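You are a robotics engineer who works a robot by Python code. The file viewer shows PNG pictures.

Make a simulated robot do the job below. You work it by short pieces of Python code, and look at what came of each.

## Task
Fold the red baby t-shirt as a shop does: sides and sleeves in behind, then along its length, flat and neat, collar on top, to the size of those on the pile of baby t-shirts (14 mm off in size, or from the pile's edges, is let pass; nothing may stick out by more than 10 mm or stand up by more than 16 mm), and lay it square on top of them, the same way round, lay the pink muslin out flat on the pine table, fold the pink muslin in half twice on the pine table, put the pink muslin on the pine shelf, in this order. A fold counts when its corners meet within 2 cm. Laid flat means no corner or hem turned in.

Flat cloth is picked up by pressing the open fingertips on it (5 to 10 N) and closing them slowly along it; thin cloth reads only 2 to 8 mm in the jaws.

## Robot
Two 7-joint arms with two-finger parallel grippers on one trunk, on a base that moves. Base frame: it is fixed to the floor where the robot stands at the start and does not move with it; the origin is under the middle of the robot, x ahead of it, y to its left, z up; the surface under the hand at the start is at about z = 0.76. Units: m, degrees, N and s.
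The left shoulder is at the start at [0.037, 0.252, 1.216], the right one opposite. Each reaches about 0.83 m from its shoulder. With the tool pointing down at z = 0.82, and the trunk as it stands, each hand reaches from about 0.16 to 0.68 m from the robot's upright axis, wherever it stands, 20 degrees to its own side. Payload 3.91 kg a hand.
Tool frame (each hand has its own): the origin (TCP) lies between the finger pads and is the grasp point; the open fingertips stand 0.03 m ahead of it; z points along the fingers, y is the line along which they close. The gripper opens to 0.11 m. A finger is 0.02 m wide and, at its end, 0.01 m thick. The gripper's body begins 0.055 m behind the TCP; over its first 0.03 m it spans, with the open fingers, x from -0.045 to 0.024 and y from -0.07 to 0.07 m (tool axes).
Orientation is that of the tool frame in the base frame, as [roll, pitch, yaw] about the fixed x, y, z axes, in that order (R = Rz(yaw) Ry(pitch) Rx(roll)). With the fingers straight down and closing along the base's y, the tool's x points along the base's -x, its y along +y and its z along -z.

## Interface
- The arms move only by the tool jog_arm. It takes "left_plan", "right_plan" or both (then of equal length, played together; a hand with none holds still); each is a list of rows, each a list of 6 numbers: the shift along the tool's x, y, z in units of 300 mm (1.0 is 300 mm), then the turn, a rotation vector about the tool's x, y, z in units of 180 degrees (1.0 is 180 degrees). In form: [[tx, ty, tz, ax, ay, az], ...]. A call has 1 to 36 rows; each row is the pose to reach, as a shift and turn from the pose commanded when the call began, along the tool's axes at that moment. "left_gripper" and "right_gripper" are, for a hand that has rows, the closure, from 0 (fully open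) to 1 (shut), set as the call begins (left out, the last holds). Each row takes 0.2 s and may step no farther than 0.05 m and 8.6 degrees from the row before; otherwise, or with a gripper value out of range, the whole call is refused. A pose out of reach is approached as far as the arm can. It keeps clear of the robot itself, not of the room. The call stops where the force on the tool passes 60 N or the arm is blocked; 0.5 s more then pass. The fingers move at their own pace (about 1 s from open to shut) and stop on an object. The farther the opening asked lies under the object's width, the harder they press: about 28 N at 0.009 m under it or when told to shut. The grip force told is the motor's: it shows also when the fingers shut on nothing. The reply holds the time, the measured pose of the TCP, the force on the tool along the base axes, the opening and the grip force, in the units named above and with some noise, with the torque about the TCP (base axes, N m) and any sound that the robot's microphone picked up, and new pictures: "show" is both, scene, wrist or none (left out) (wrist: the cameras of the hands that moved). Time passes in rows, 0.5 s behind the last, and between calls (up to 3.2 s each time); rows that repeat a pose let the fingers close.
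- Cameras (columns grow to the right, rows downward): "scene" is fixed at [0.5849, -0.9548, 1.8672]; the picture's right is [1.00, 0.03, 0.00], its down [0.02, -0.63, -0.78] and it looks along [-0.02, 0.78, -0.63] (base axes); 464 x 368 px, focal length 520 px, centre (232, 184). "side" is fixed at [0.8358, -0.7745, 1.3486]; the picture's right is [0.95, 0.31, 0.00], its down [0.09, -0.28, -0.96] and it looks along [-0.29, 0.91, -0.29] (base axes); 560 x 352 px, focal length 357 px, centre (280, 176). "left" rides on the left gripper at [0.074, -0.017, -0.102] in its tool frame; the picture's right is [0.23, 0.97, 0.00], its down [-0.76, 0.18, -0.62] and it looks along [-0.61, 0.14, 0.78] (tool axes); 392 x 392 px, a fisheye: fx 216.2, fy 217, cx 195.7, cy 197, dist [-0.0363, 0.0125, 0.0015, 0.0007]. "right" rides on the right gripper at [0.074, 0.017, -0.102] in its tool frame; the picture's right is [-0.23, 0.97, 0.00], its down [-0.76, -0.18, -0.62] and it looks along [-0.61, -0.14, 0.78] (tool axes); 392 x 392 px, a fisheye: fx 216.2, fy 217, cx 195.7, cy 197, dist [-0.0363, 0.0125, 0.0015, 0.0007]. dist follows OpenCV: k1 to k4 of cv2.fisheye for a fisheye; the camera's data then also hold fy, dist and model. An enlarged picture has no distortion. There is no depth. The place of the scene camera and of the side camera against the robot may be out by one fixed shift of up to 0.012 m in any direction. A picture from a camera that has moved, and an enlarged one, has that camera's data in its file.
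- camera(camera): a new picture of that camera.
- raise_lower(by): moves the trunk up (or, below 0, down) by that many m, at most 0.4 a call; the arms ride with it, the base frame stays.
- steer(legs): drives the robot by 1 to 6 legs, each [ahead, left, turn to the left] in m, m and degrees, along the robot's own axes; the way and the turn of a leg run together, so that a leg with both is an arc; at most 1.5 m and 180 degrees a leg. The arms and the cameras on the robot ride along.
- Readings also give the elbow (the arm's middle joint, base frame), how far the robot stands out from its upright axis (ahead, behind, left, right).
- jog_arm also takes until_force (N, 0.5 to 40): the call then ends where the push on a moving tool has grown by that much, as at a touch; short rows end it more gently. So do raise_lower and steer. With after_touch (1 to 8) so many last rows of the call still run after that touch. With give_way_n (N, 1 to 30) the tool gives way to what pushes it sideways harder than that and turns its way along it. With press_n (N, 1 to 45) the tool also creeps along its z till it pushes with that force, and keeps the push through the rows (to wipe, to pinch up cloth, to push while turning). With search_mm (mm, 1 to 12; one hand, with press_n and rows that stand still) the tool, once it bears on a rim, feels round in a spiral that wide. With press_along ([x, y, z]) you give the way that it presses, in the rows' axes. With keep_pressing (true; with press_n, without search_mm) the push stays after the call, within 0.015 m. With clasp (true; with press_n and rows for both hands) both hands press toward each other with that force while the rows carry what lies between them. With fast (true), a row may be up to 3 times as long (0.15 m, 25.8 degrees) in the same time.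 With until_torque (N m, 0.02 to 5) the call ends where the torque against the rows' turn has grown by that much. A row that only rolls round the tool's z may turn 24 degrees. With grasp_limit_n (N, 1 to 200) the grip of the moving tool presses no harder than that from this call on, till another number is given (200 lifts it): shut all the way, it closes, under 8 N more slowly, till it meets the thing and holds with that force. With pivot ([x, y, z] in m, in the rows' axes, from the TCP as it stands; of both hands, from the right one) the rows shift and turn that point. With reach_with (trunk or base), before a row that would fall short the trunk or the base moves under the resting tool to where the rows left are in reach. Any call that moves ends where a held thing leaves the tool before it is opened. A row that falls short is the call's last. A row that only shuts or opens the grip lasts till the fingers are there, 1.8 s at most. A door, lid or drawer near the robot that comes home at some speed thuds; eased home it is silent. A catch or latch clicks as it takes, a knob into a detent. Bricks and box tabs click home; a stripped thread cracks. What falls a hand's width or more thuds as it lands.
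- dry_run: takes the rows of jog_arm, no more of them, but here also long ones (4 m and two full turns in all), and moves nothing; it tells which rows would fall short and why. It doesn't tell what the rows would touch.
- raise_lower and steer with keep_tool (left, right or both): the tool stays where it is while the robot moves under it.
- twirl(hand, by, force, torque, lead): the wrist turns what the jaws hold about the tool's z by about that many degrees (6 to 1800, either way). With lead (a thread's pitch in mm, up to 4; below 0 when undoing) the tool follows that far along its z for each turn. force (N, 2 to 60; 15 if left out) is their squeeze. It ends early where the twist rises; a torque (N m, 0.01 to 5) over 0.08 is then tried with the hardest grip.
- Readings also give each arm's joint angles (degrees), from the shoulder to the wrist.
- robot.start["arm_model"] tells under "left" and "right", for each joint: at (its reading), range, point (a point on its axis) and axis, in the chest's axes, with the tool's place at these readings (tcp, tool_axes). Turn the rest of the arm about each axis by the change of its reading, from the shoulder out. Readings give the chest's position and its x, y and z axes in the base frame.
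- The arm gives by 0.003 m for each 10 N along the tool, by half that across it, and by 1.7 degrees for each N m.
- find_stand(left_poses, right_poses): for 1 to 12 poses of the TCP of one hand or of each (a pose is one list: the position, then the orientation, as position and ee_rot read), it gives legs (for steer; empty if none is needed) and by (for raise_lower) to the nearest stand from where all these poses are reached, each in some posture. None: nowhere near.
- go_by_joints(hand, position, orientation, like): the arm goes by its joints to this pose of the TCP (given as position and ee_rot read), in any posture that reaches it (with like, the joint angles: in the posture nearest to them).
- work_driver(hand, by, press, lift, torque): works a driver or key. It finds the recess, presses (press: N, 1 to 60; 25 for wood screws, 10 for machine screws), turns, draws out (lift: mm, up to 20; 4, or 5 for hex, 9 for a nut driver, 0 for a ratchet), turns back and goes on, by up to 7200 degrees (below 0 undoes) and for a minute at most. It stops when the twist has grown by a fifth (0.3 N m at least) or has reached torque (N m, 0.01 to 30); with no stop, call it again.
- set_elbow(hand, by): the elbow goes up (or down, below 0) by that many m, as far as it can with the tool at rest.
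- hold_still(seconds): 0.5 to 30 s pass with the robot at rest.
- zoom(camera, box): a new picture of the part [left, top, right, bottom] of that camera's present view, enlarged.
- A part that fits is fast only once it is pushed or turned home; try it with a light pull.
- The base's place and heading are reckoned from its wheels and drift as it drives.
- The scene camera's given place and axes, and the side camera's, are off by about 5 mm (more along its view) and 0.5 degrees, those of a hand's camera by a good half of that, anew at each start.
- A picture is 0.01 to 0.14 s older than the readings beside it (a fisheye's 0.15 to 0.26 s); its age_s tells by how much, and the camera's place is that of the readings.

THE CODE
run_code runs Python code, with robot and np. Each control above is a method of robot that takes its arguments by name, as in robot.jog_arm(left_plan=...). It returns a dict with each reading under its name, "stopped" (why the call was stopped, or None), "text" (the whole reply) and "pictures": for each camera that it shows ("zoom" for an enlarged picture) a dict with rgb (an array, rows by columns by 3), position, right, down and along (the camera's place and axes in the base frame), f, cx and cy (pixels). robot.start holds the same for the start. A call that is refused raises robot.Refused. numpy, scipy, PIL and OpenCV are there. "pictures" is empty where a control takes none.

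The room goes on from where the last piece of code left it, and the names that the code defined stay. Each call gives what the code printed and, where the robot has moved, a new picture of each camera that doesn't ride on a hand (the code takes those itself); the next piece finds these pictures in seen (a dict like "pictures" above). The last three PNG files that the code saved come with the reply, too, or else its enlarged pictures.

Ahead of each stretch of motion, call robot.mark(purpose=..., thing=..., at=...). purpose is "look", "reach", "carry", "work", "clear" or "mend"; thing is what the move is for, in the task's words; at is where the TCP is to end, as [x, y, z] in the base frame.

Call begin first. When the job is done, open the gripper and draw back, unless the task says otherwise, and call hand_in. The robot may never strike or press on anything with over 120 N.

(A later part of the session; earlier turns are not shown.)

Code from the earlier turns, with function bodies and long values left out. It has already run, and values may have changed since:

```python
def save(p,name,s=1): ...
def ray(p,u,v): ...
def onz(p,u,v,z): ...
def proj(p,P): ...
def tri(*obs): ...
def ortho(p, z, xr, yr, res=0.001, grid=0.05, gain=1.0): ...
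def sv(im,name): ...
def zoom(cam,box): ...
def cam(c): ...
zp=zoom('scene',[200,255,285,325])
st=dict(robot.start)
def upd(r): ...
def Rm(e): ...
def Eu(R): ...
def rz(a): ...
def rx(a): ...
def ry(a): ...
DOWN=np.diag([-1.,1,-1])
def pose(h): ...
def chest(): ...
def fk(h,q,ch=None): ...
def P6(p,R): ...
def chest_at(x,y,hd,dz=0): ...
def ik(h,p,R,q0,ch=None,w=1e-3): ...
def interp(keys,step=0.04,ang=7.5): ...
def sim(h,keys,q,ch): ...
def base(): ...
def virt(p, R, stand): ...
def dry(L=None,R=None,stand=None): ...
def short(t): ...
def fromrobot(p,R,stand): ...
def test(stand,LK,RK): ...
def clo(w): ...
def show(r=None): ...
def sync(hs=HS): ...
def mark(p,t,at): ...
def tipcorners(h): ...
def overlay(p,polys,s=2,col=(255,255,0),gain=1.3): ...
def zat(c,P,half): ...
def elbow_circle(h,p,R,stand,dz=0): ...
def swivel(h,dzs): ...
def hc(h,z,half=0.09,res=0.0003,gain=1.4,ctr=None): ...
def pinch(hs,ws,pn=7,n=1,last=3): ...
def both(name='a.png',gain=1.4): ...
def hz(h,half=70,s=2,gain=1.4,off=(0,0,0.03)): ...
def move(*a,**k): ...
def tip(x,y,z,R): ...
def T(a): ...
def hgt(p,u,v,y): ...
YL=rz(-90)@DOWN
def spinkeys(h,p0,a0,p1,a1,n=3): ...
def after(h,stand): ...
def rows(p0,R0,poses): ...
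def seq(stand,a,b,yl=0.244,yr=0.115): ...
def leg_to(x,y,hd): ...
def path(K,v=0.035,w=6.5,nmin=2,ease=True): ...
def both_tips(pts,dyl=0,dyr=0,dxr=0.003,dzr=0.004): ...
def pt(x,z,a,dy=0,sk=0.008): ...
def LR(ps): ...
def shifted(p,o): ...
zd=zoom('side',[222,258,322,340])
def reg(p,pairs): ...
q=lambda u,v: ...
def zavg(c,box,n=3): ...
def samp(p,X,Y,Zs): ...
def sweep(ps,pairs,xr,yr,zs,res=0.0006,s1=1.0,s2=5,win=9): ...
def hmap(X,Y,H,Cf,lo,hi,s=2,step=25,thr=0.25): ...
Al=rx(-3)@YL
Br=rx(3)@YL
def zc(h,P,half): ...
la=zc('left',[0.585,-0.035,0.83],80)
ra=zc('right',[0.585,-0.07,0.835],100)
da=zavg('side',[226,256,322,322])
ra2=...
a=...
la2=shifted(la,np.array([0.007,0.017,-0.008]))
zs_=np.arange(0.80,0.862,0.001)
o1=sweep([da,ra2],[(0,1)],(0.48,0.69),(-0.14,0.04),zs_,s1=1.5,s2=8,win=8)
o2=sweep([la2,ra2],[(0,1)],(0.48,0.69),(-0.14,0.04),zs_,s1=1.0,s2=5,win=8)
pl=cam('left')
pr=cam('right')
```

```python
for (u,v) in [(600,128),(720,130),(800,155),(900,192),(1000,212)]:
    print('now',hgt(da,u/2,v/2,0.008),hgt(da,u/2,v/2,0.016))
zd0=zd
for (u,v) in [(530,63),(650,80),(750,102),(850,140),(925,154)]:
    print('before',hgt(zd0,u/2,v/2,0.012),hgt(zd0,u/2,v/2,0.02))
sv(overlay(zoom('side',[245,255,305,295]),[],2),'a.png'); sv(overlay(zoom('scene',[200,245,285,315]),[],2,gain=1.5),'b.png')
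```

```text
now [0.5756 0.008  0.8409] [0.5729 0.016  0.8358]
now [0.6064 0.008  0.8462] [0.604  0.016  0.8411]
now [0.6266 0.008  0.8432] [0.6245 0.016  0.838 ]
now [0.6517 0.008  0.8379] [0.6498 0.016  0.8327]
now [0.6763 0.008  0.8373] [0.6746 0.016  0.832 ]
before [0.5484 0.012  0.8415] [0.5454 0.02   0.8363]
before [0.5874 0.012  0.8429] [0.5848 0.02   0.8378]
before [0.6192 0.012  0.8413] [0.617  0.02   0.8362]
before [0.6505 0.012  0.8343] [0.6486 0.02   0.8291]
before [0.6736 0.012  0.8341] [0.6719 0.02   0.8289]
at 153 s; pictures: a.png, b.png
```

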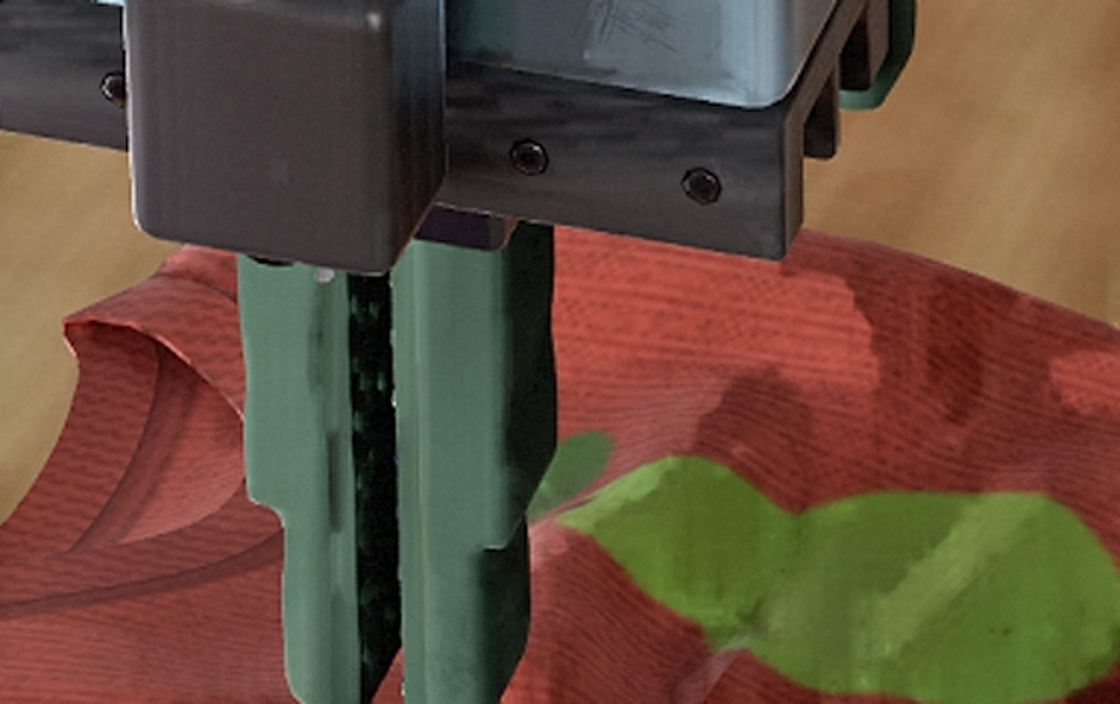

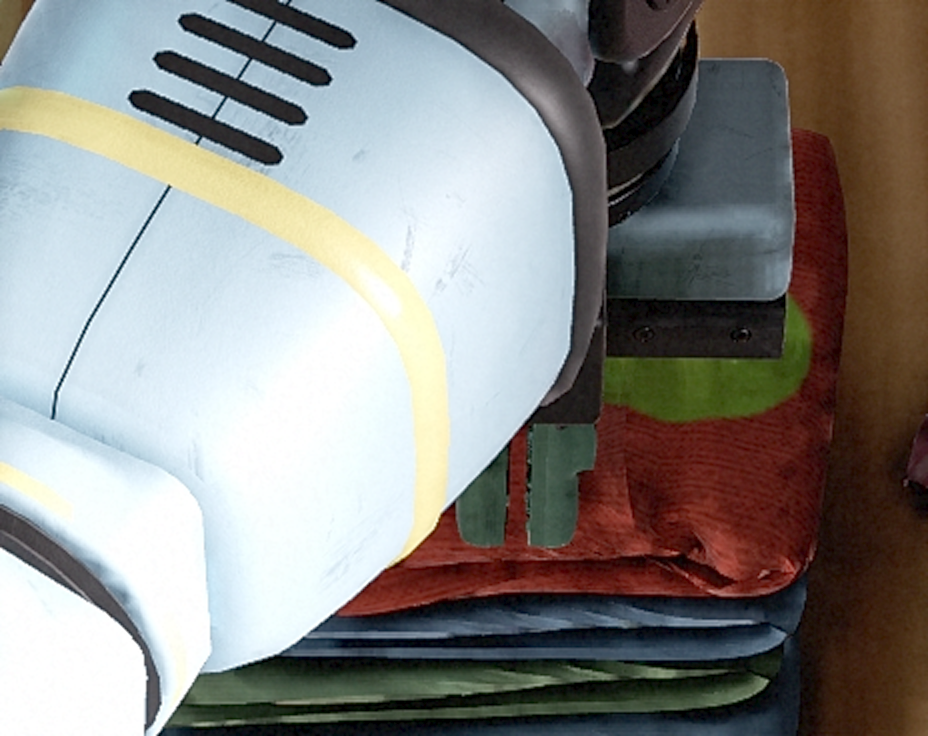

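```python
mark('work','red baby t-shirt',(0.598,-0.015,0.86))
Al=rx(-8)@YL; Br=rx(12)@YL
r=move(L=[tip(0.597,-0.014,0.862,Al),tip(0.597,-0.015,0.829,Al)],R=[tip(0.598,-0.114,0.866,Br),tip(0.598,-0.114,0.833,Br)],v=0.012,gl=0.012,gr=0.012,quiet=True)
print(st['left_contact_force'],st['right_contact_force'],st['left_position'],st['right_position'])
a=overlay(zoom('side',[222,250,322,340]),[],2)
mark('clear','red baby t-shirt',(0.47,0.16,0.95))
r=move(L=[tip(0.595,-0.012,0.868,Al),tip(0.56,0.06,0.90,rx(-4)@YL),tip(0.49,0.17,0.92,YL)],R=[tip(0.596,-0.116,0.872,Br),tip(0.53,-0.13,0.905,rx(6)@YL),tip(0.41,-0.14,0.93,YL)],v=0.03)
sa=zavg('scene',[200,250,282,315]); da=zavg('side',[226,256,322,322])
sv(overlay(da,[],2),'a.png'); sv(overlay(sa,[],2,gain=1.4),'b.png')
o2=sweep([sa,da],[(0,1)],(0.48,0.69),(-0.14,0.04),np.arange(0.812,0.856,0.001))
sv(np.hstack([hmap(*o2,0.805,0.85),ortho(sa,0.825,(0.46,0.70),(-0.17,0.07),0.0004,0.02,gain=1.4)[:600]]),'c.png')
```

```text
[0.4, 0.3, 2.2] [-0.4, -0.5, 4.7] [0.5965, -0.0104, 0.8596] [0.5974, -0.1201, 0.8645]
left [0.4896, 0.1697, 0.9493] [179.9, 0.1, 90.1] F [0.1, -0.1, 0.2] w 0.0115 g 0.1 elb [0.337, 0.431, 1.079] q [103.4, 35.2, -73.2, 109.1, -97.6, 101.9, 155.5]
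right [0.4099, -0.1396, 0.9586] [-180.0, 0.3, 89.7] F [-0.1, -0.1, 0.0] w 0.0123 g 0.0 elb [0.4091, -0.4421, 1.0939] q [105.6, 42.6, -75.8, 133.1, -91.4, 100.7, 5.8]
t 157.4 base [0.039, -0.0252, 6.2] chest [0.0828, -0.0188, 1.1464] out [0.53, 0.29, 0.49, 0.53] stopped None
left joints allow a turn about the tool's z of: [320.0, -20.0]
right joints allow a turn about the tool's z of: [160.0, -170.0]
stops so far: 1
Traceback (most recent call last):
  File "code72", line 12, in <module>
    sv(np.hstack([hmap(*o2,0.805,0.85),ortho(sa,0.825,(0.46,0.70),(-0.17,0.07),0.0004,0.02,gain=1.4)[:600]]),'c.png')
       ~~~~~~~~~^^^^^^^^^^^^^^^^^^^^^^^^^^^^^^^^^^^^^^^^^^^^^^^^^^^^^^^^^^^^^^^^^^^^^^^^^^^^^^^^^^^^^^^^^^^^
ValueError: all the input array dimensions except for the concatenation axis must match exactly, but along dimension 0, the array at index 0 has size 602 and the array at index 1 has size 600
at 157 s; pictures: scene, side, a.png, b.png
```

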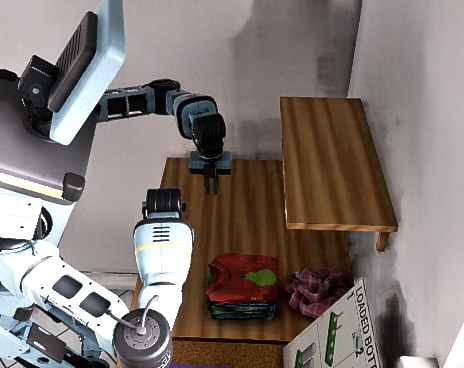

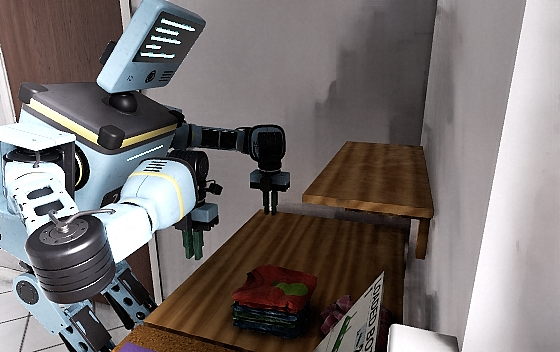

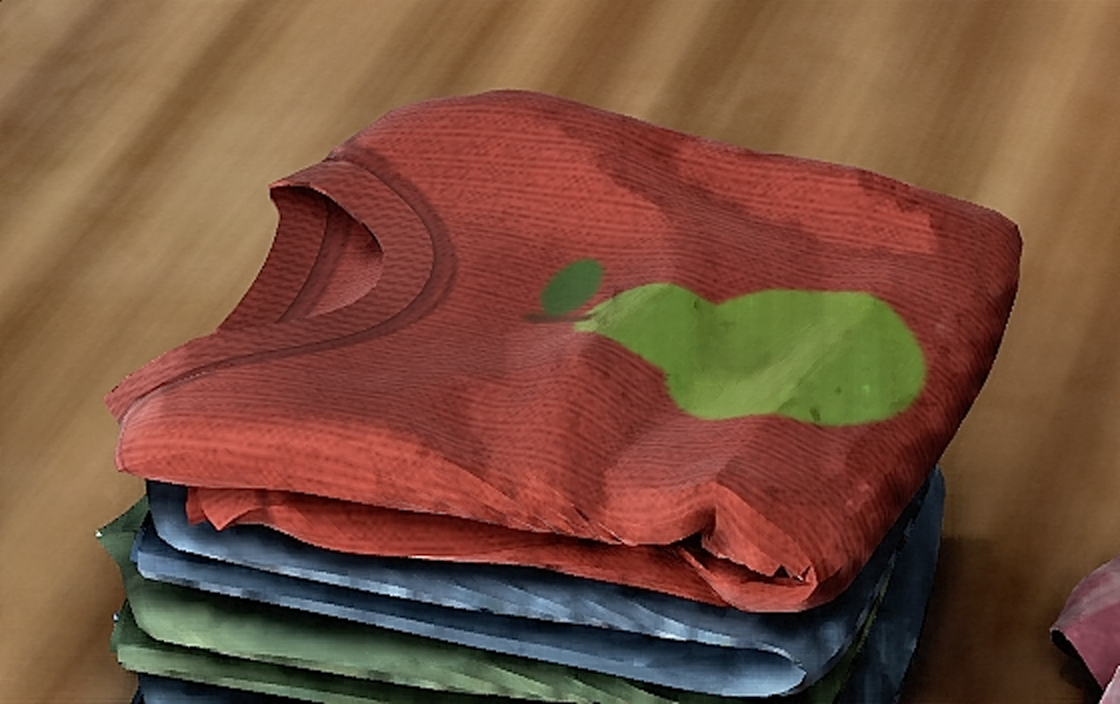

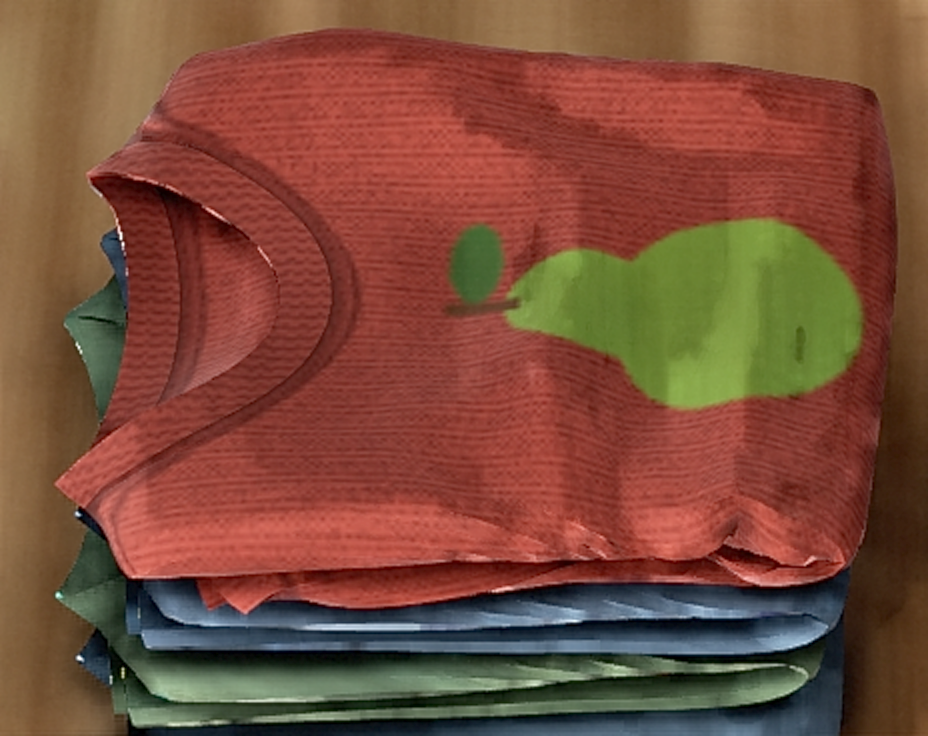

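```python
sv(np.hstack([hmap(*o2,0.805,0.85)[:600],ortho(sa,0.825,(0.46,0.70),(-0.17,0.07),0.0004,0.02,gain=1.4)[:600]]),'c.png')
for k,(a,b) in {'colL':((88,175),(271,186)),'colR':((55,484),(105,396)),'shR':((131,577),(118,470)),'hemR':((246,613),(219,529)),'foldR':((845,562),(815,575)),'foldL':((876,92),(1019,232)),'kink':((735,500),(718,484))}.items():
    X,e=tri((sa,a[0]/2,a[1]/2),(da,b[0]/2,b[1]/2)); print(k,X.round(4),round(e[0],4))
pr=cam('right')
sv(ortho(shifted(pr,np.array([0.0017,0.0124,-0.0103])),0.825,(0.46,0.70),(-0.17,0.07),0.0004,0.02,gain=1.5),'b.png')
ms=zavg('scene',[278,258,358,322]); sv(overlay(ms,[],2,gain=1.5),'a.png')
```

```text
colL [ 0.491  -0.0034  0.8142] 0.001
colR [ 0.4899 -0.0978  0.8158] 0.001
shR [ 0.5089 -0.1295  0.8228] 0.0005
hemR [ 0.5344 -0.1332  0.8161] 0.0005
foldR [ 0.6664 -0.1262  0.8303] 0.0009
foldL [0.6787 0.0178 0.8259] 0.0005
kink [ 0.6423 -0.1177  0.8407] 0.0014
at 157 s; pictures: c.png, b.png, a.png
```

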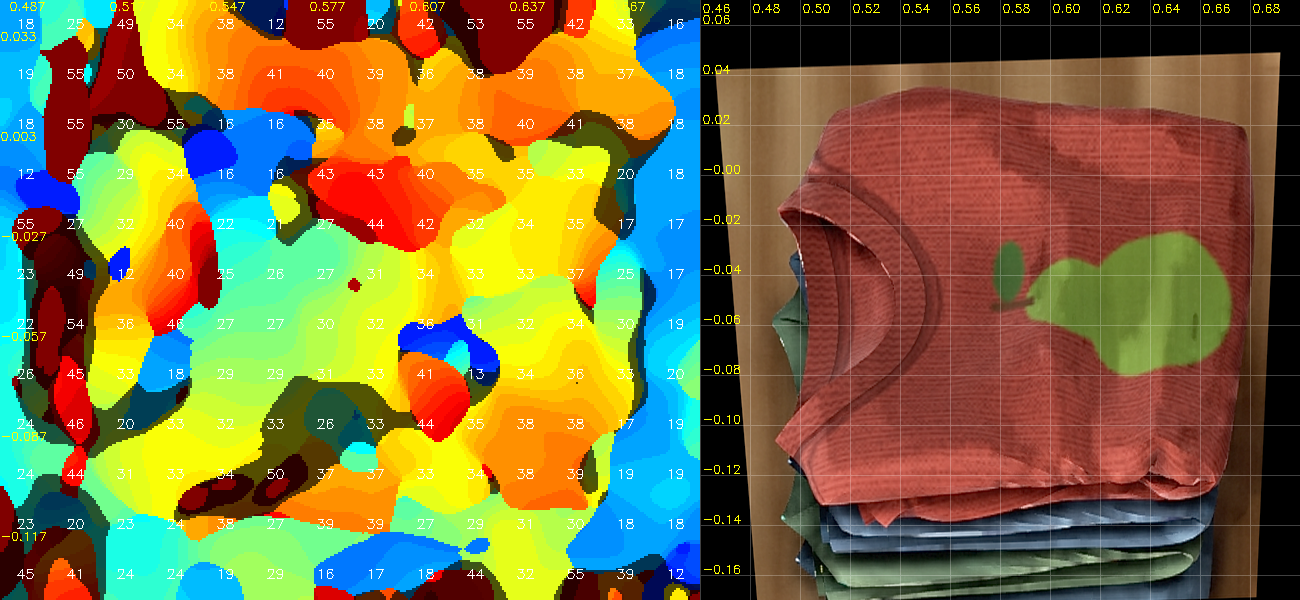

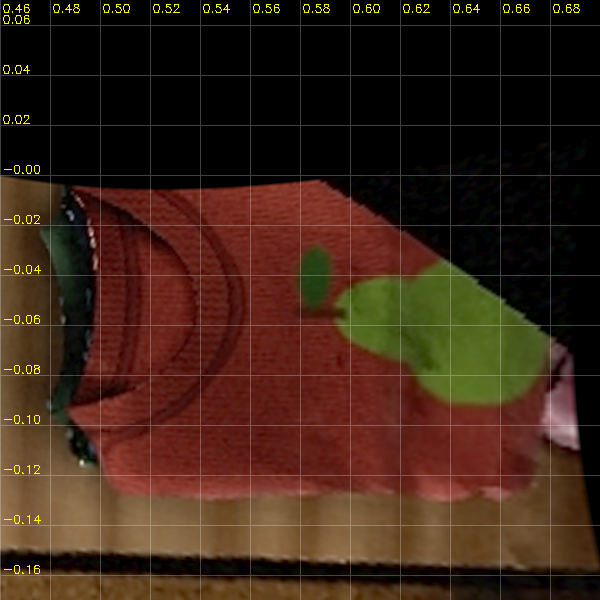

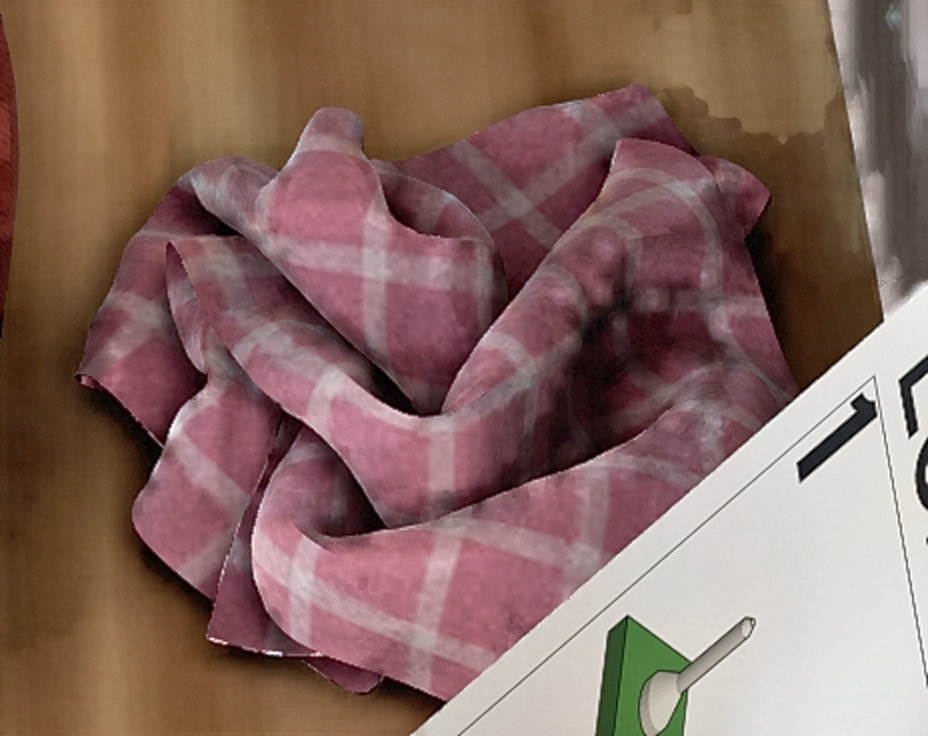

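```python
def outline(p,kind):
    im=np.asarray(p['rgb'],float); r,g,b=im[...,0],im[...,1],im[...,2]
    m=(b>r*1.1) if kind=='blue' else ((r>1.9*g)&(g<1.35*b+4)&(r>30))
    return m
mb=outline(zp,'blue'); mr=outline(sa,'red')
from scipy.ndimage import binary_opening
mb=binary_opening(mb,iterations=1); mr=binary_opening(mr,iterations=1)
for v in range(60,270,25):
    u=np.nonzero(mb[v,:430])[0].max()+1; print('pile',onz(zp,u,v,0.800).round(4)[:2],end=' ')
print()
for v in range(55,290,25):
    u=np.nonzero(mr[v,:456])[0].max()+1; print('red',onz(sa,u,v,0.822).round(4)[:2],end=' ')
print()
print(onz(zp,45,223.5,0.803),onz(zp,51,95,0.800),onz(sa,27.5,242,0.8158),onz(sa,44,87.5,0.8142))
```

```text
pile [0.662  0.0102] pile [ 0.6646 -0.0069] pile [ 0.6676 -0.0236] pile [ 0.6696 -0.04  ] pile [ 0.6706 -0.0562] pile [ 0.6706 -0.072 ] pile [ 0.6705 -0.0877] pile [ 0.6705 -0.103 ] pile [ 0.668  -0.1181] 
red [0.6798 0.0151] red [ 0.6816 -0.0009] red [ 0.6814 -0.0166] red [ 0.6813 -0.0321] red [ 0.6798 -0.0473] red [ 0.6782 -0.0623] red [ 0.6763 -0.077 ] red [ 0.6744 -0.0915] red [ 0.6721 -0.1057] red [ 0.668  -0.1198] 
[ 0.49452807 -0.10375744  0.803     ] [ 0.491733   -0.01892101  0.8       ] [ 0.48937918 -0.09892179  0.8158    ] [ 0.49047267 -0.00442122  0.8142    ]
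at 157 s; pictures: none, as the robot has not moved
```

```python
YF=rz(-180)@DOWN   # camera toward +x
mark('reach','red baby t-shirt',(0.688,-0.034,0.85))
Pp=ry(-14)@YF
L=[tip(0.60,0.10,0.895,ry(-8)@rz(-135)@DOWN),tip(0.68,0.0,0.868,Pp),tip(0.695,-0.034,0.862,Pp),tip(0.695,-0.034,0.821,Pp)]
out=path({'left':[pose('left')]+L})['left']
W=np.array([p-0.19*R[:,2] for p,R in out]); Cc=np.array([p+R@np.array([0.098,-0.017,-0.125]) for p,R in out])
print(np.c_[W,Cc].round(3)[::2])
print(short(dry(L=L)))
```

```text
[[ 0.494  0.167  1.138  0.481  0.266  1.073]
 [ 0.515  0.151  1.133  0.522  0.251  1.069]
 [ 0.537  0.132  1.126  0.568  0.229  1.064]
 [ 0.557  0.113  1.118  0.609  0.202  1.059]
 [ 0.575  0.092  1.11   0.647  0.17   1.056]
 [ 0.591  0.069  1.103  0.679  0.132  1.053]
 [ 0.605  0.044  1.094  0.705  0.089  1.049]
 [ 0.62   0.013  1.085  0.729  0.038  1.044]
 [ 0.642 -0.034  1.074  0.753 -0.017  1.034]
 [ 0.642 -0.034  1.034  0.753 -0.017  0.995]]
left: row 4 (row 4: the arm would meet the robot's body; short by 0.01 m and 0.0 degrees; the last pose is in reach with the trunk moved by -0.05 m)
at 157 s; pictures: scene, side
```

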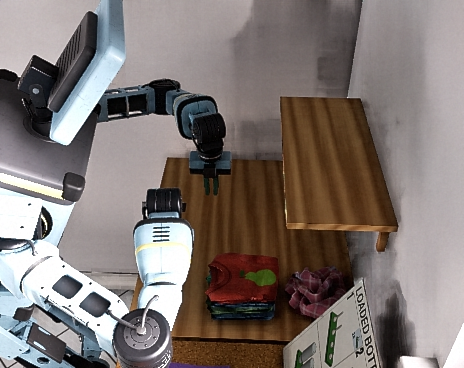

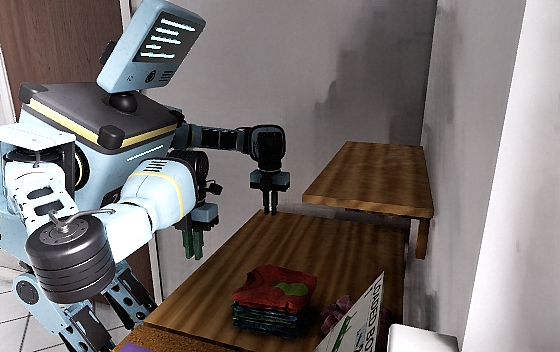

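```python
a=zoom('scene',[180,200,380,350]); sv(a['rgb'],'a.png')
b=zoom('side',[200,200,420,340]); sv(b['rgb'],'b.png')
```

```text
at 157 s; pictures: a.png, b.png
```

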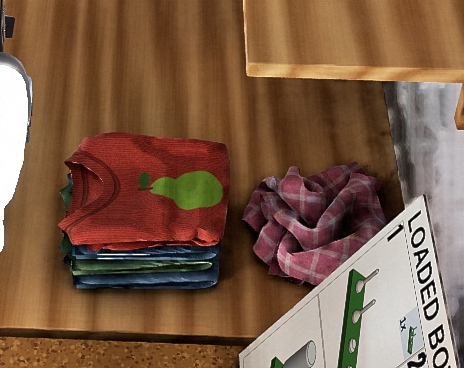

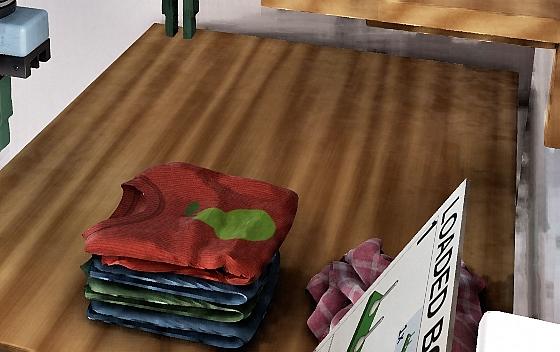

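```python
sync(); print({k:st[k] for k in st if k not in('text','pictures')})
s=cam('scene'); d=cam('side')
sv(overlay(s,[],2),'a.png'); sv(overlay(d,[],2),'b.png')
```

```text
{'stopped': None, 'clock': 157.4, 'left_position': [0.4896, 0.1697, 0.9493], 'left_ee_rot': [179.9, 0.1, 90.1], 'left_contact_force': [0.1, -0.1, 0.2], 'left_moment': [0.0, 0.02, 0.0], 'left_gripper_width': 0.0115, 'left_grip_force': 0.1, 'left_joint angles': [103.4, 35.2, -73.2, 109.1, -97.6, 101.9, 155.5], 'left_elbow': [0.337, 0.431, 1.079], 'right_position': [0.4099, -0.1396, 0.9586], 'right_ee_rot': [-180.0, 0.3, 89.7], 'right_contact_force': [-0.1, -0.1, 0.0], 'right_moment': [0.02, -0.01, -0.01], 'right_gripper_width': 0.0123, 'right_grip_force': 0.0, 'right_joint angles': [105.6, 42.6, -75.8, 133.1, -91.4, 100.7, 5.8], 'right_elbow': [0.4091, -0.4421, 1.0939], 'trunk travel left (down, up)': [-0.4, 0.114], 'robot x, y, heading': [0.039, -0.0252, 6.2], 'stands out': [0.53, 0.29, 0.49, 0.53], 'chest position': [0.0828, -0.0188, 1.1464], 'chest axes': [[0.8881, 0.0961, -0.4494], [-0.1076, 0.9942, 0.0001], [0.4468, 0.0483, 0.8933]], 'arm_model': {'left': {'at': [153.34, 48.88, -83.35, 129.1, -39.37, 99.99, -93.13], 'range': [[-66.0, 170.0], [-23.0, 147.0], [-147.0, 147.0], [2.0, 144.0], [-164.0, 164.0], [-115.0, 115.0], [-172.0, 172.0]], 'point': [[0.02, 0.182, 0.0], [0.02, 0.252, 0.0], [0.0495, 0.3272, 0.0587], [0.1252, 0.4831, 0.2172], [0.1359, 0.3918, 0.2631], [0.1346, 0.1866, 0.3025], [0.1508, 0.1861, 0.2499]], 'axis': [[0.0, -1.0, 0.0], [-0.8937, 0.0, 0.4487], [-0.2951, -0.7533, -0.5877], [0.9268, -0.0761, -0.3677], [0.0059, 0.982, -0.1886], [0.9547, 0.0506, 0.2934], [-0.2942, 0.0086, 0.9557]], 'slides': [False, False, False, False, False, False, False], 'tcp': [0.1905, 0.185, 0.1209], 'tool_axes':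 [[-0.9557, 0.0039, -0.2942], [0.0063, 1.0, -0.007], [0.2942, -0.0086, -0.9557]]}, 'right': {'at': [145.5, 23.48, -82.78, 111.02, -48.8, 96.36, -87.37], 'range': [[-66.0, 170.0], [-23.0, 147.0], [-147.0, 147.0], [2.0, 144.0], [-164.0, 164.0], [-115.0, 115.0], [-172.0, 172.0]], 'point': [[0.02, -0.182, 0.0], [0.02, -0.252, 0.0], [0.0719, -0.2918, 0.0755], [0.1965, -0.3573, 0.2635], [0.2051, -0.2611, 0.2987], [0.1896, -0.0538, 0.3194], [0.2059, -0.0535, 0.2669]], 'axis': [[0.0, -1.0, 0.0], [0.8241, 0.0, -0.5664], [0.5195, -0.3984, 0.7559], [-0.8459, -0.1152, 0.5207], [-0.074, 0.9923, 0.0994], [-0.9546, -0.0416, -0.295], [0.295, 0.0061, -0.9555]], 'slides': [False, False, False, False, False, False, False], 'tcp': [0.2457, -0.0527, 0.1379], 'tool_axes': [[-0.9555, 0.0043, -0.2949], [0.0023, 1.0, 0.0071], [0.295, 0.0061, -0.9555]]}}, "left joints allow a turn about the tool's z of": [320.0, -20.0], "right joints allow a turn about the tool's z of": [160.0, -170.0], 'stops so far': 1, 'stopped in leg 1': "the robot was blocked (the scanner: something stands in the base's way); the commanded pose is now the measured one", 'left_mean force': [1.29, 1.13, 6.75], 'right_mean force': [0.76, -0.16, 5.93]}
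at 157 s; pictures: a.png, b.png
```

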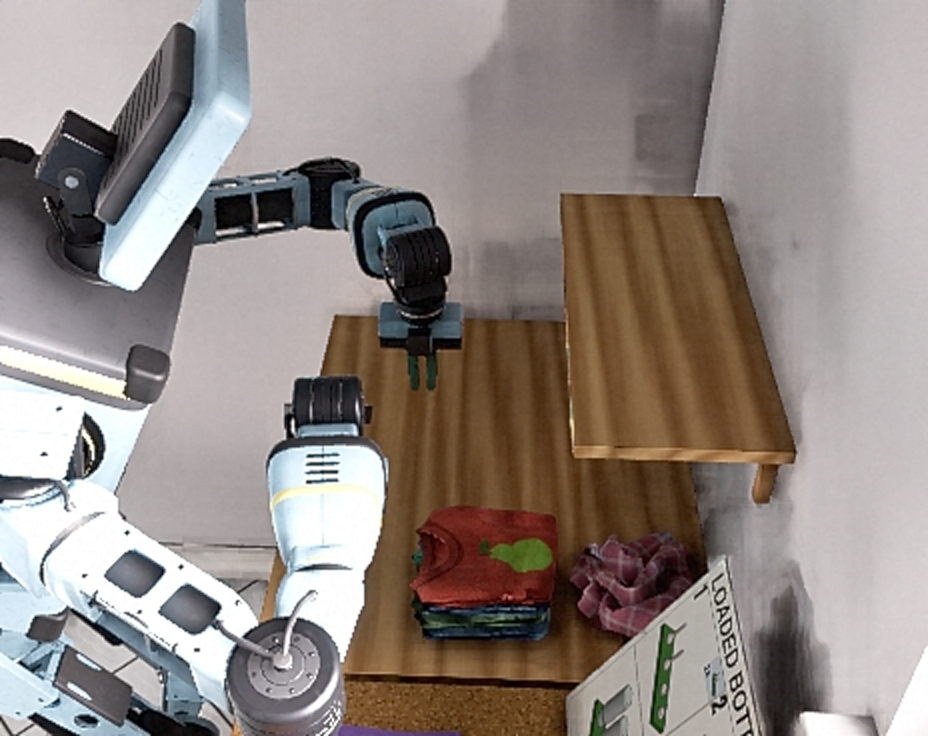

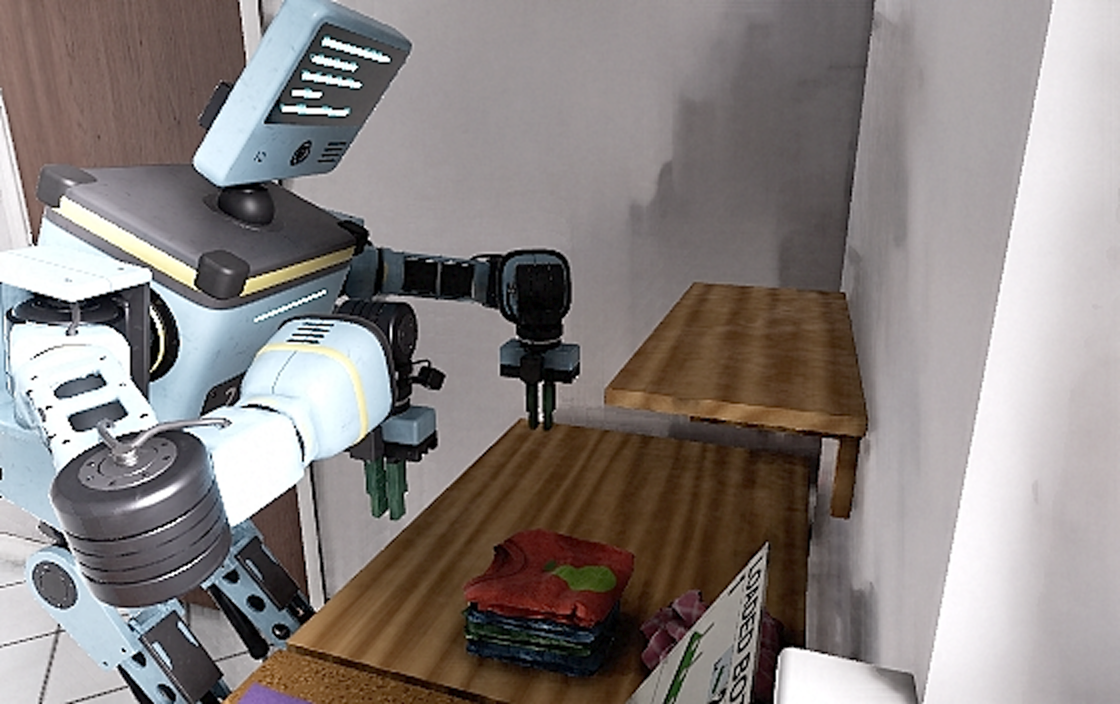

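```python
for lean,side in ((20,0),(22,-6),(25,0),(18,-8)):
    Pp=rx(side)@ry(-lean)@YF
    L=[tip(0.60,0.13,0.875,ry(-12)@rz(-135)@DOWN),tip(0.69,0.07,0.835,Pp),tip(0.698,0.01,0.824,Pp),tip(0.696,-0.03,0.821,Pp),tip(0.665,-0.03,0.821,Pp)]
    print(lean,side,short(dry(L=L)))
    print([ (p-0.19*R[:,2]).round(3) for p,R in L])
```

```text
20 0 every row is in reach
[array([0.554, 0.13 , 1.09 ]), array([0.615, 0.07 , 1.042]), array([0.623, 0.01 , 1.031]), array([ 0.621, -0.03 ,  1.028]), array([ 0.59 , -0.03 ,  1.028])]
22 -6 every row is in reach
[array([0.554, 0.13 , 1.09 ]), array([0.608, 0.091, 1.038]), array([0.616, 0.031, 1.027]), array([ 0.614, -0.009,  1.024]), array([ 0.583, -0.009,  1.024])]
25 0 every row is in reach
[array([0.554, 0.13 , 1.09 ]), array([0.597, 0.07 , 1.034]), array([0.605, 0.01 , 1.023]), array([ 0.603, -0.03 ,  1.02 ]), array([ 0.572, -0.03 ,  1.02 ])]
18 -8 every row is in reach
[array([0.554, 0.13 , 1.09 ]), array([0.622, 0.099, 1.042]), array([0.63 , 0.039, 1.031]), array([ 6.280e-01, -1.000e-03,  1.028e+00]), array([ 5.970e-01, -1.000e-03,  1.028e+00])]
at 157 s; pictures: scene, side
```

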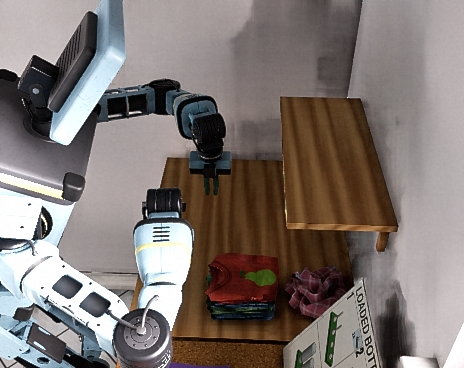

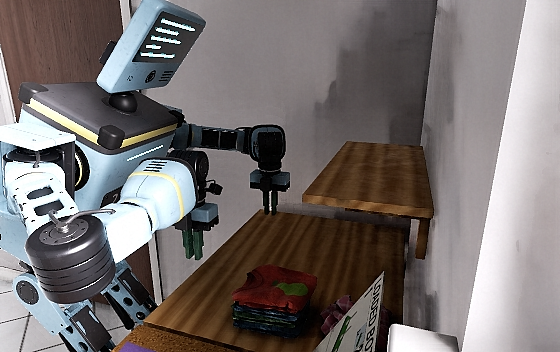

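```python
Pp=ry(-20)@YF
pre=zavg('scene',[200,250,282,315]); pre2=zavg('side',[226,256,322,322])
L=[tip(0.60,0.13,0.875,ry(-12)@rz(-135)@DOWN),tip(0.69,0.07,0.837,Pp),tip(0.699,0.01,0.826,Pp),tip(0.697,-0.03,0.822,Pp)]
mark('reach','red baby t-shirt (its fold)',L[-1][0])
r=move(L=L,gl=0.03,v=0.03)
a=zavg('scene',[200,245,300,324]); b=zavg('side',[226,250,340,322]); pl=cam('left')
sv(overlay(a,[],2),'a.png'); sv(overlay(b,[],2),'b.png'); sv(overlay(pl,[],2),'c.png')
```

```text
left [0.6872, -0.029, 0.849] [179.9, -19.8, 0.2] F [-0.4, 0.6, -0.2] w 0.0304 g 0.1 elb [0.3951, 0.1759, 1.0679] q [103.9, -10.9, -88.0, 42.3, -117.0, 70.7, 51.0]
right [0.4102, -0.1394, 0.9586] [-179.9, 0.4, 89.7] F [-0.4, -0.1, 0.3] w 0.0123 g 0.1 elb [0.4091, -0.4421, 1.0939] q [105.7, 42.6, -75.8, 133.0, -91.4, 100.7, 5.7]
t 161.7 base [0.039, -0.0252, 6.2] chest [0.0829, -0.0186, 1.1464] out [0.7, 0.29, 0.32, 0.53] stopped None
left joints allow a turn about the tool's z of: [220.0, -130.0]
stops so far: 1
at 162 s; pictures: scene, side, a.png, b.png, c.png
```

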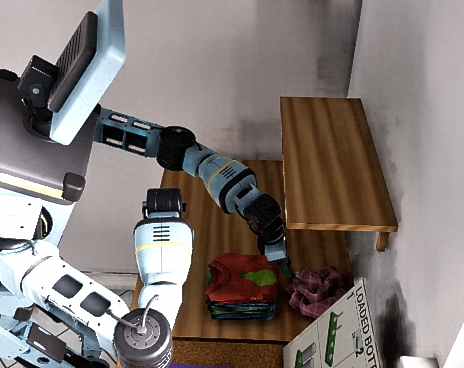

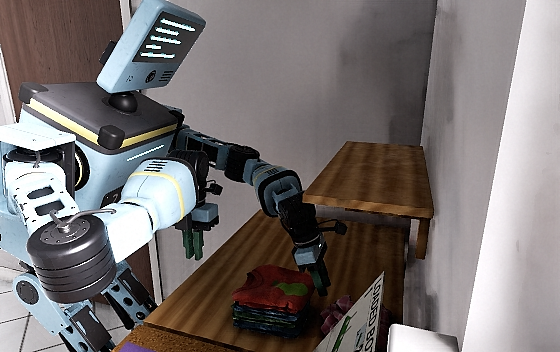

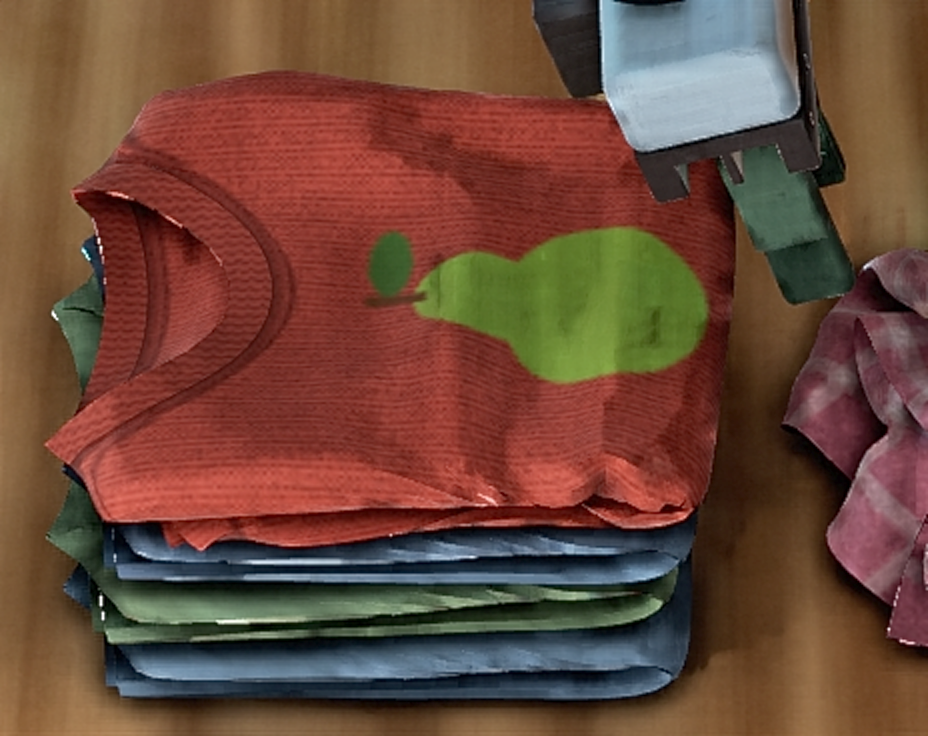

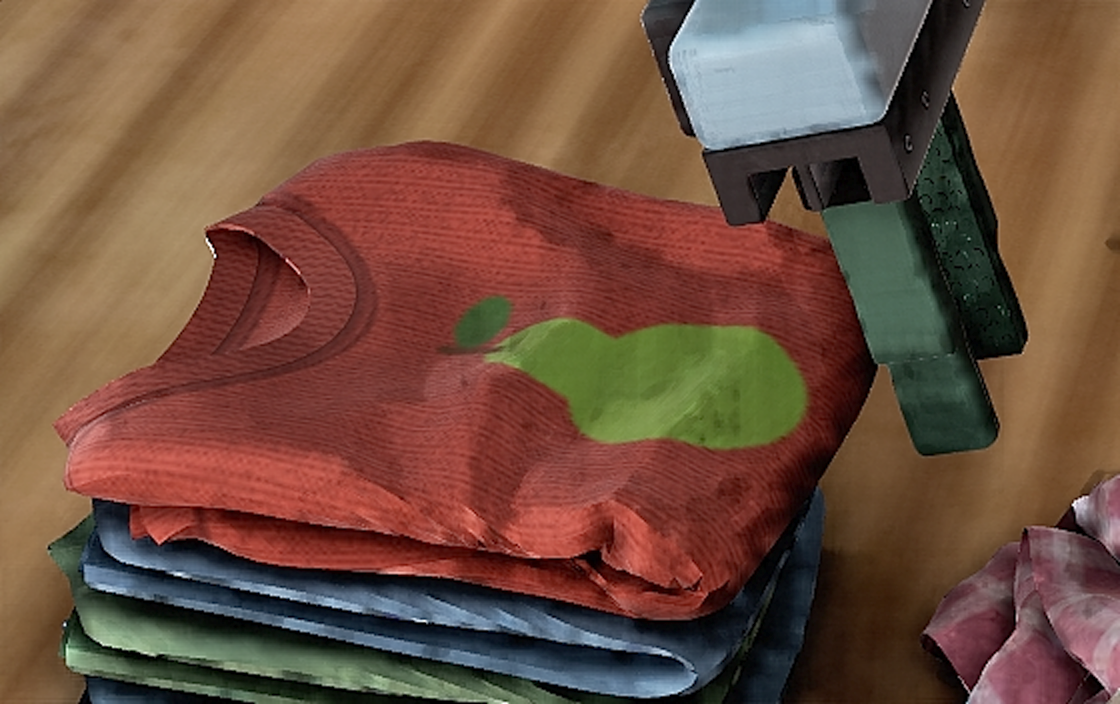

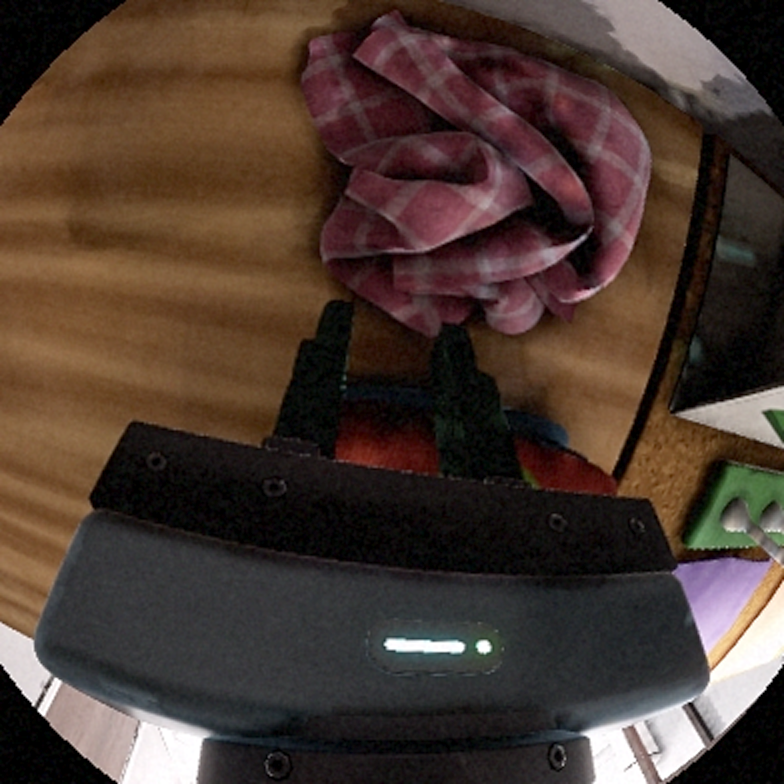

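```python
M1=zavg('left',[140,0,335,195],6)
sv(overlay(M1,[],2.5,gain=1.5),'c.png')
mark('work','red baby t-shirt (press the fold in)',tip(0.674,-0.03,0.821,Pp)[0])
r=move(L=[tip(0.674,-0.03,0.821,Pp)],v=0.006)
a2=zavg('scene',[200,245,300,324]); b2=zavg('side',[226,250,340,322])
sv(overlay(a2,[],2),'a.png'); sv(overlay(b2,[],2),'b.png')
```

```text
left [0.6637, -0.0304, 0.8498] [179.8, -20.0, 0.2] F [0.4, 0.6, 0.3] w 0.0304 g 0.0 elb [0.3979, 0.202, 1.065] q [103.8, -6.4, -89.1, 54.0, -118.7, 73.1, 58.1]
right [0.4103, -0.1395, 0.9586] [-179.9, 0.4, 89.7] F [-0.2, -0.2, 0.1] w 0.0123 g 0.2 elb [0.4091, -0.4421, 1.0939] q [105.6, 42.6, -75.8, 133.0, -91.4, 100.7, 5.7]
t 163.3 base [0.039, -0.0252, 6.2] chest [0.083, -0.0186, 1.1464] out [0.68, 0.29, 0.31, 0.53] stopped None
left joints allow a turn about the tool's z of: [230.0, -120.0]
stops so far: 1
at 163 s; pictures: scene, side, c.png, a.png, b.png
```

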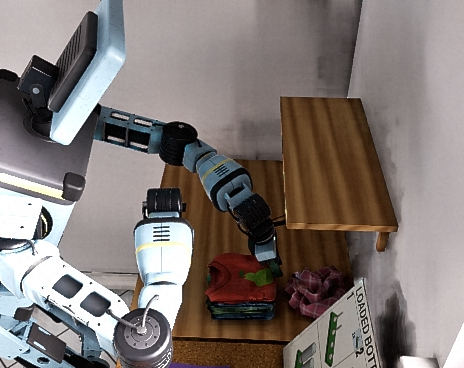

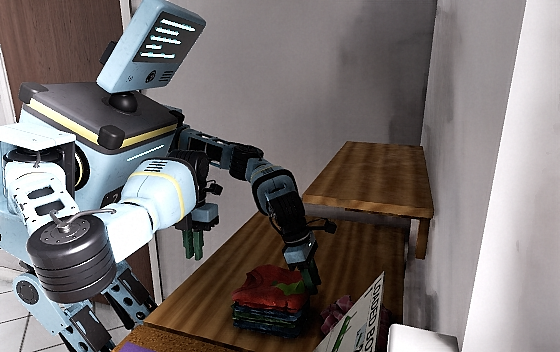

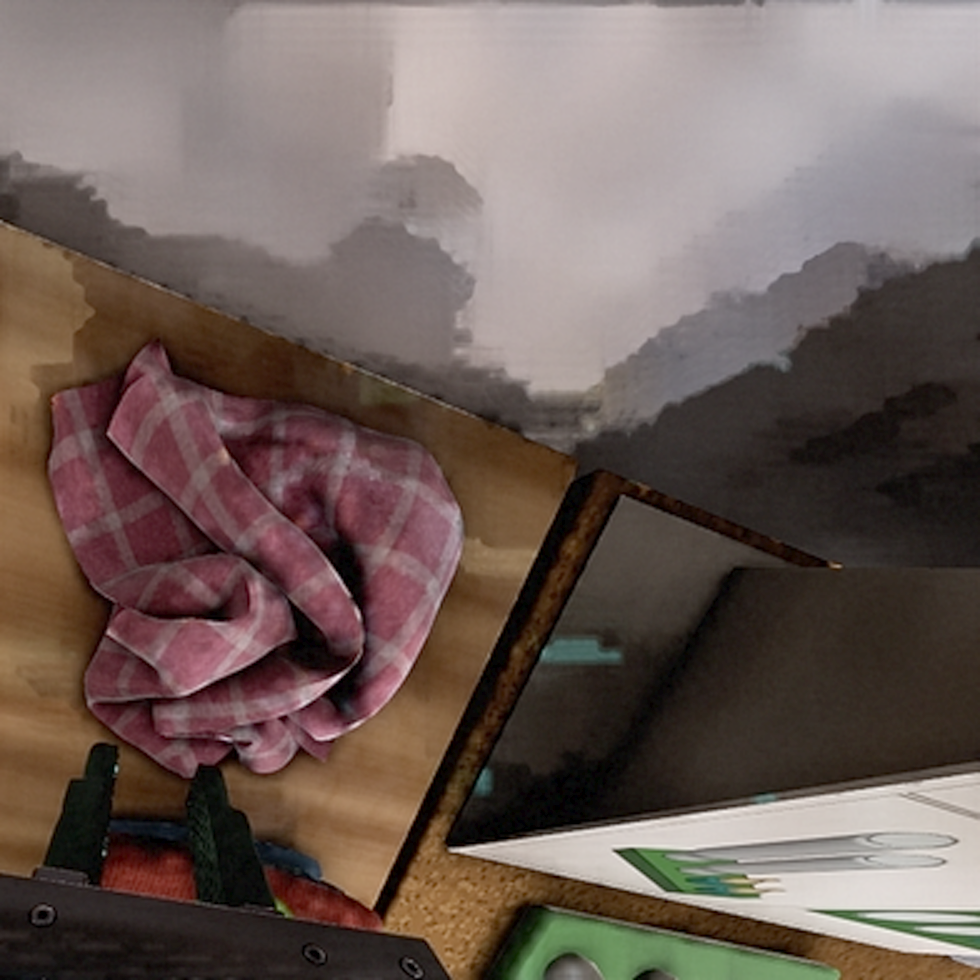

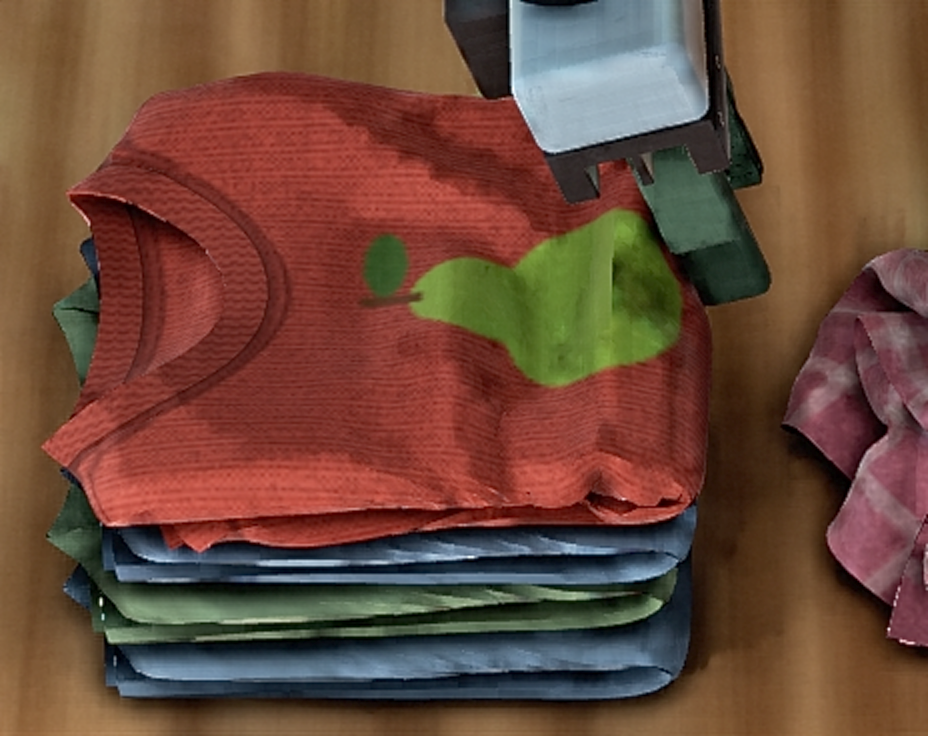

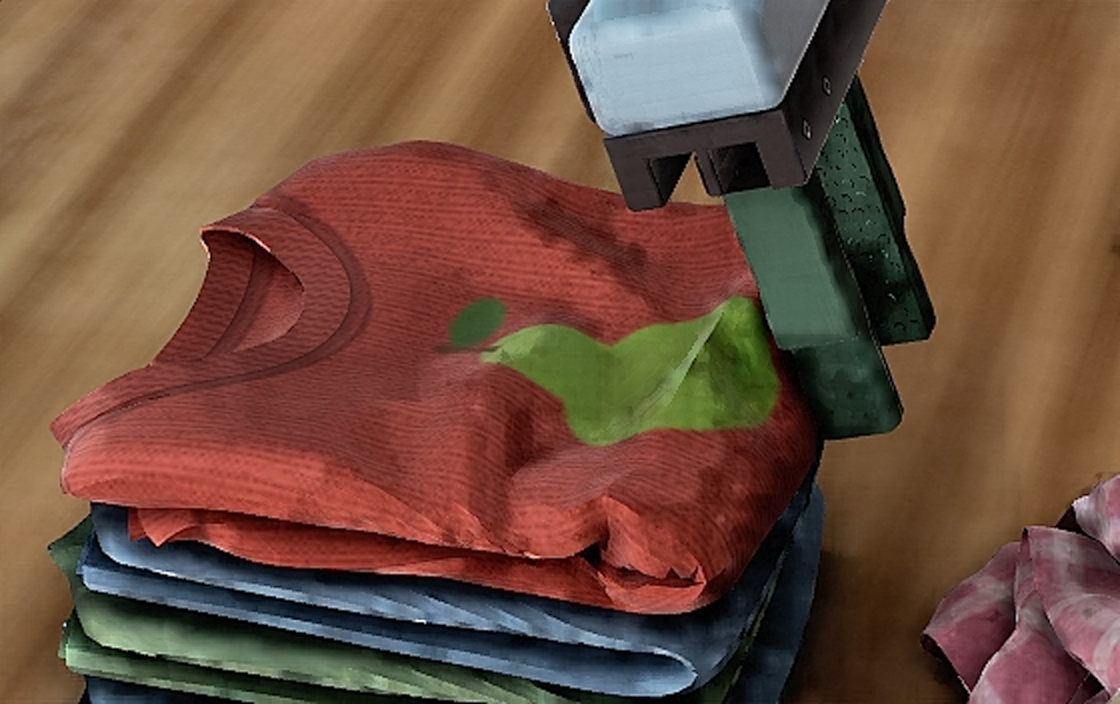

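```python
mark('clear','red baby t-shirt',tip(0.712,-0.025,0.835,Pp)[0])
r=move(L=[tip(0.69,-0.03,0.822,Pp),tip(0.712,-0.025,0.835,Pp)],v=0.012)
a3=zavg('scene',[200,245,300,324]); b3=zavg('side',[226,250,340,322])
sv(overlay(a3,[],2),'a.png'); sv(overlay(b3,[],2),'b.png')
M2=zavg('left',[140,50,340,250],6)
sv(overlay(M2,[],2.5,gain=1.5),'c.png')
```

```text
left [0.7013, -0.0256, 0.8623] [-179.8, -19.8, -0.4] F [-0.5, 0.4, -0.2] w 0.0304 g 0.0 elb [0.394, 0.1612, 1.0771] q [105.4, -13.5, -86.8, 35.5, -115.4, 70.3, 45.9]
right [0.4102, -0.1394, 0.9586] [-179.9, 0.4, 89.7] F [-0.2, -0.2, 0.2] w 0.0123 g 0.1 elb [0.4091, -0.4421, 1.0939] q [105.6, 42.6, -75.8, 133.0, -91.4, 100.7, 5.7]
t 164.9 base [0.039, -0.0252, 6.2] chest [0.0828, -0.0187, 1.1464] out [0.72, 0.29, 0.32, 0.53] stopped None
left joints allow a turn about the tool's z of: [220.0, -130.0]
stops so far: 1
at 165 s; pictures: scene, side, a.png, b.png, c.png
```

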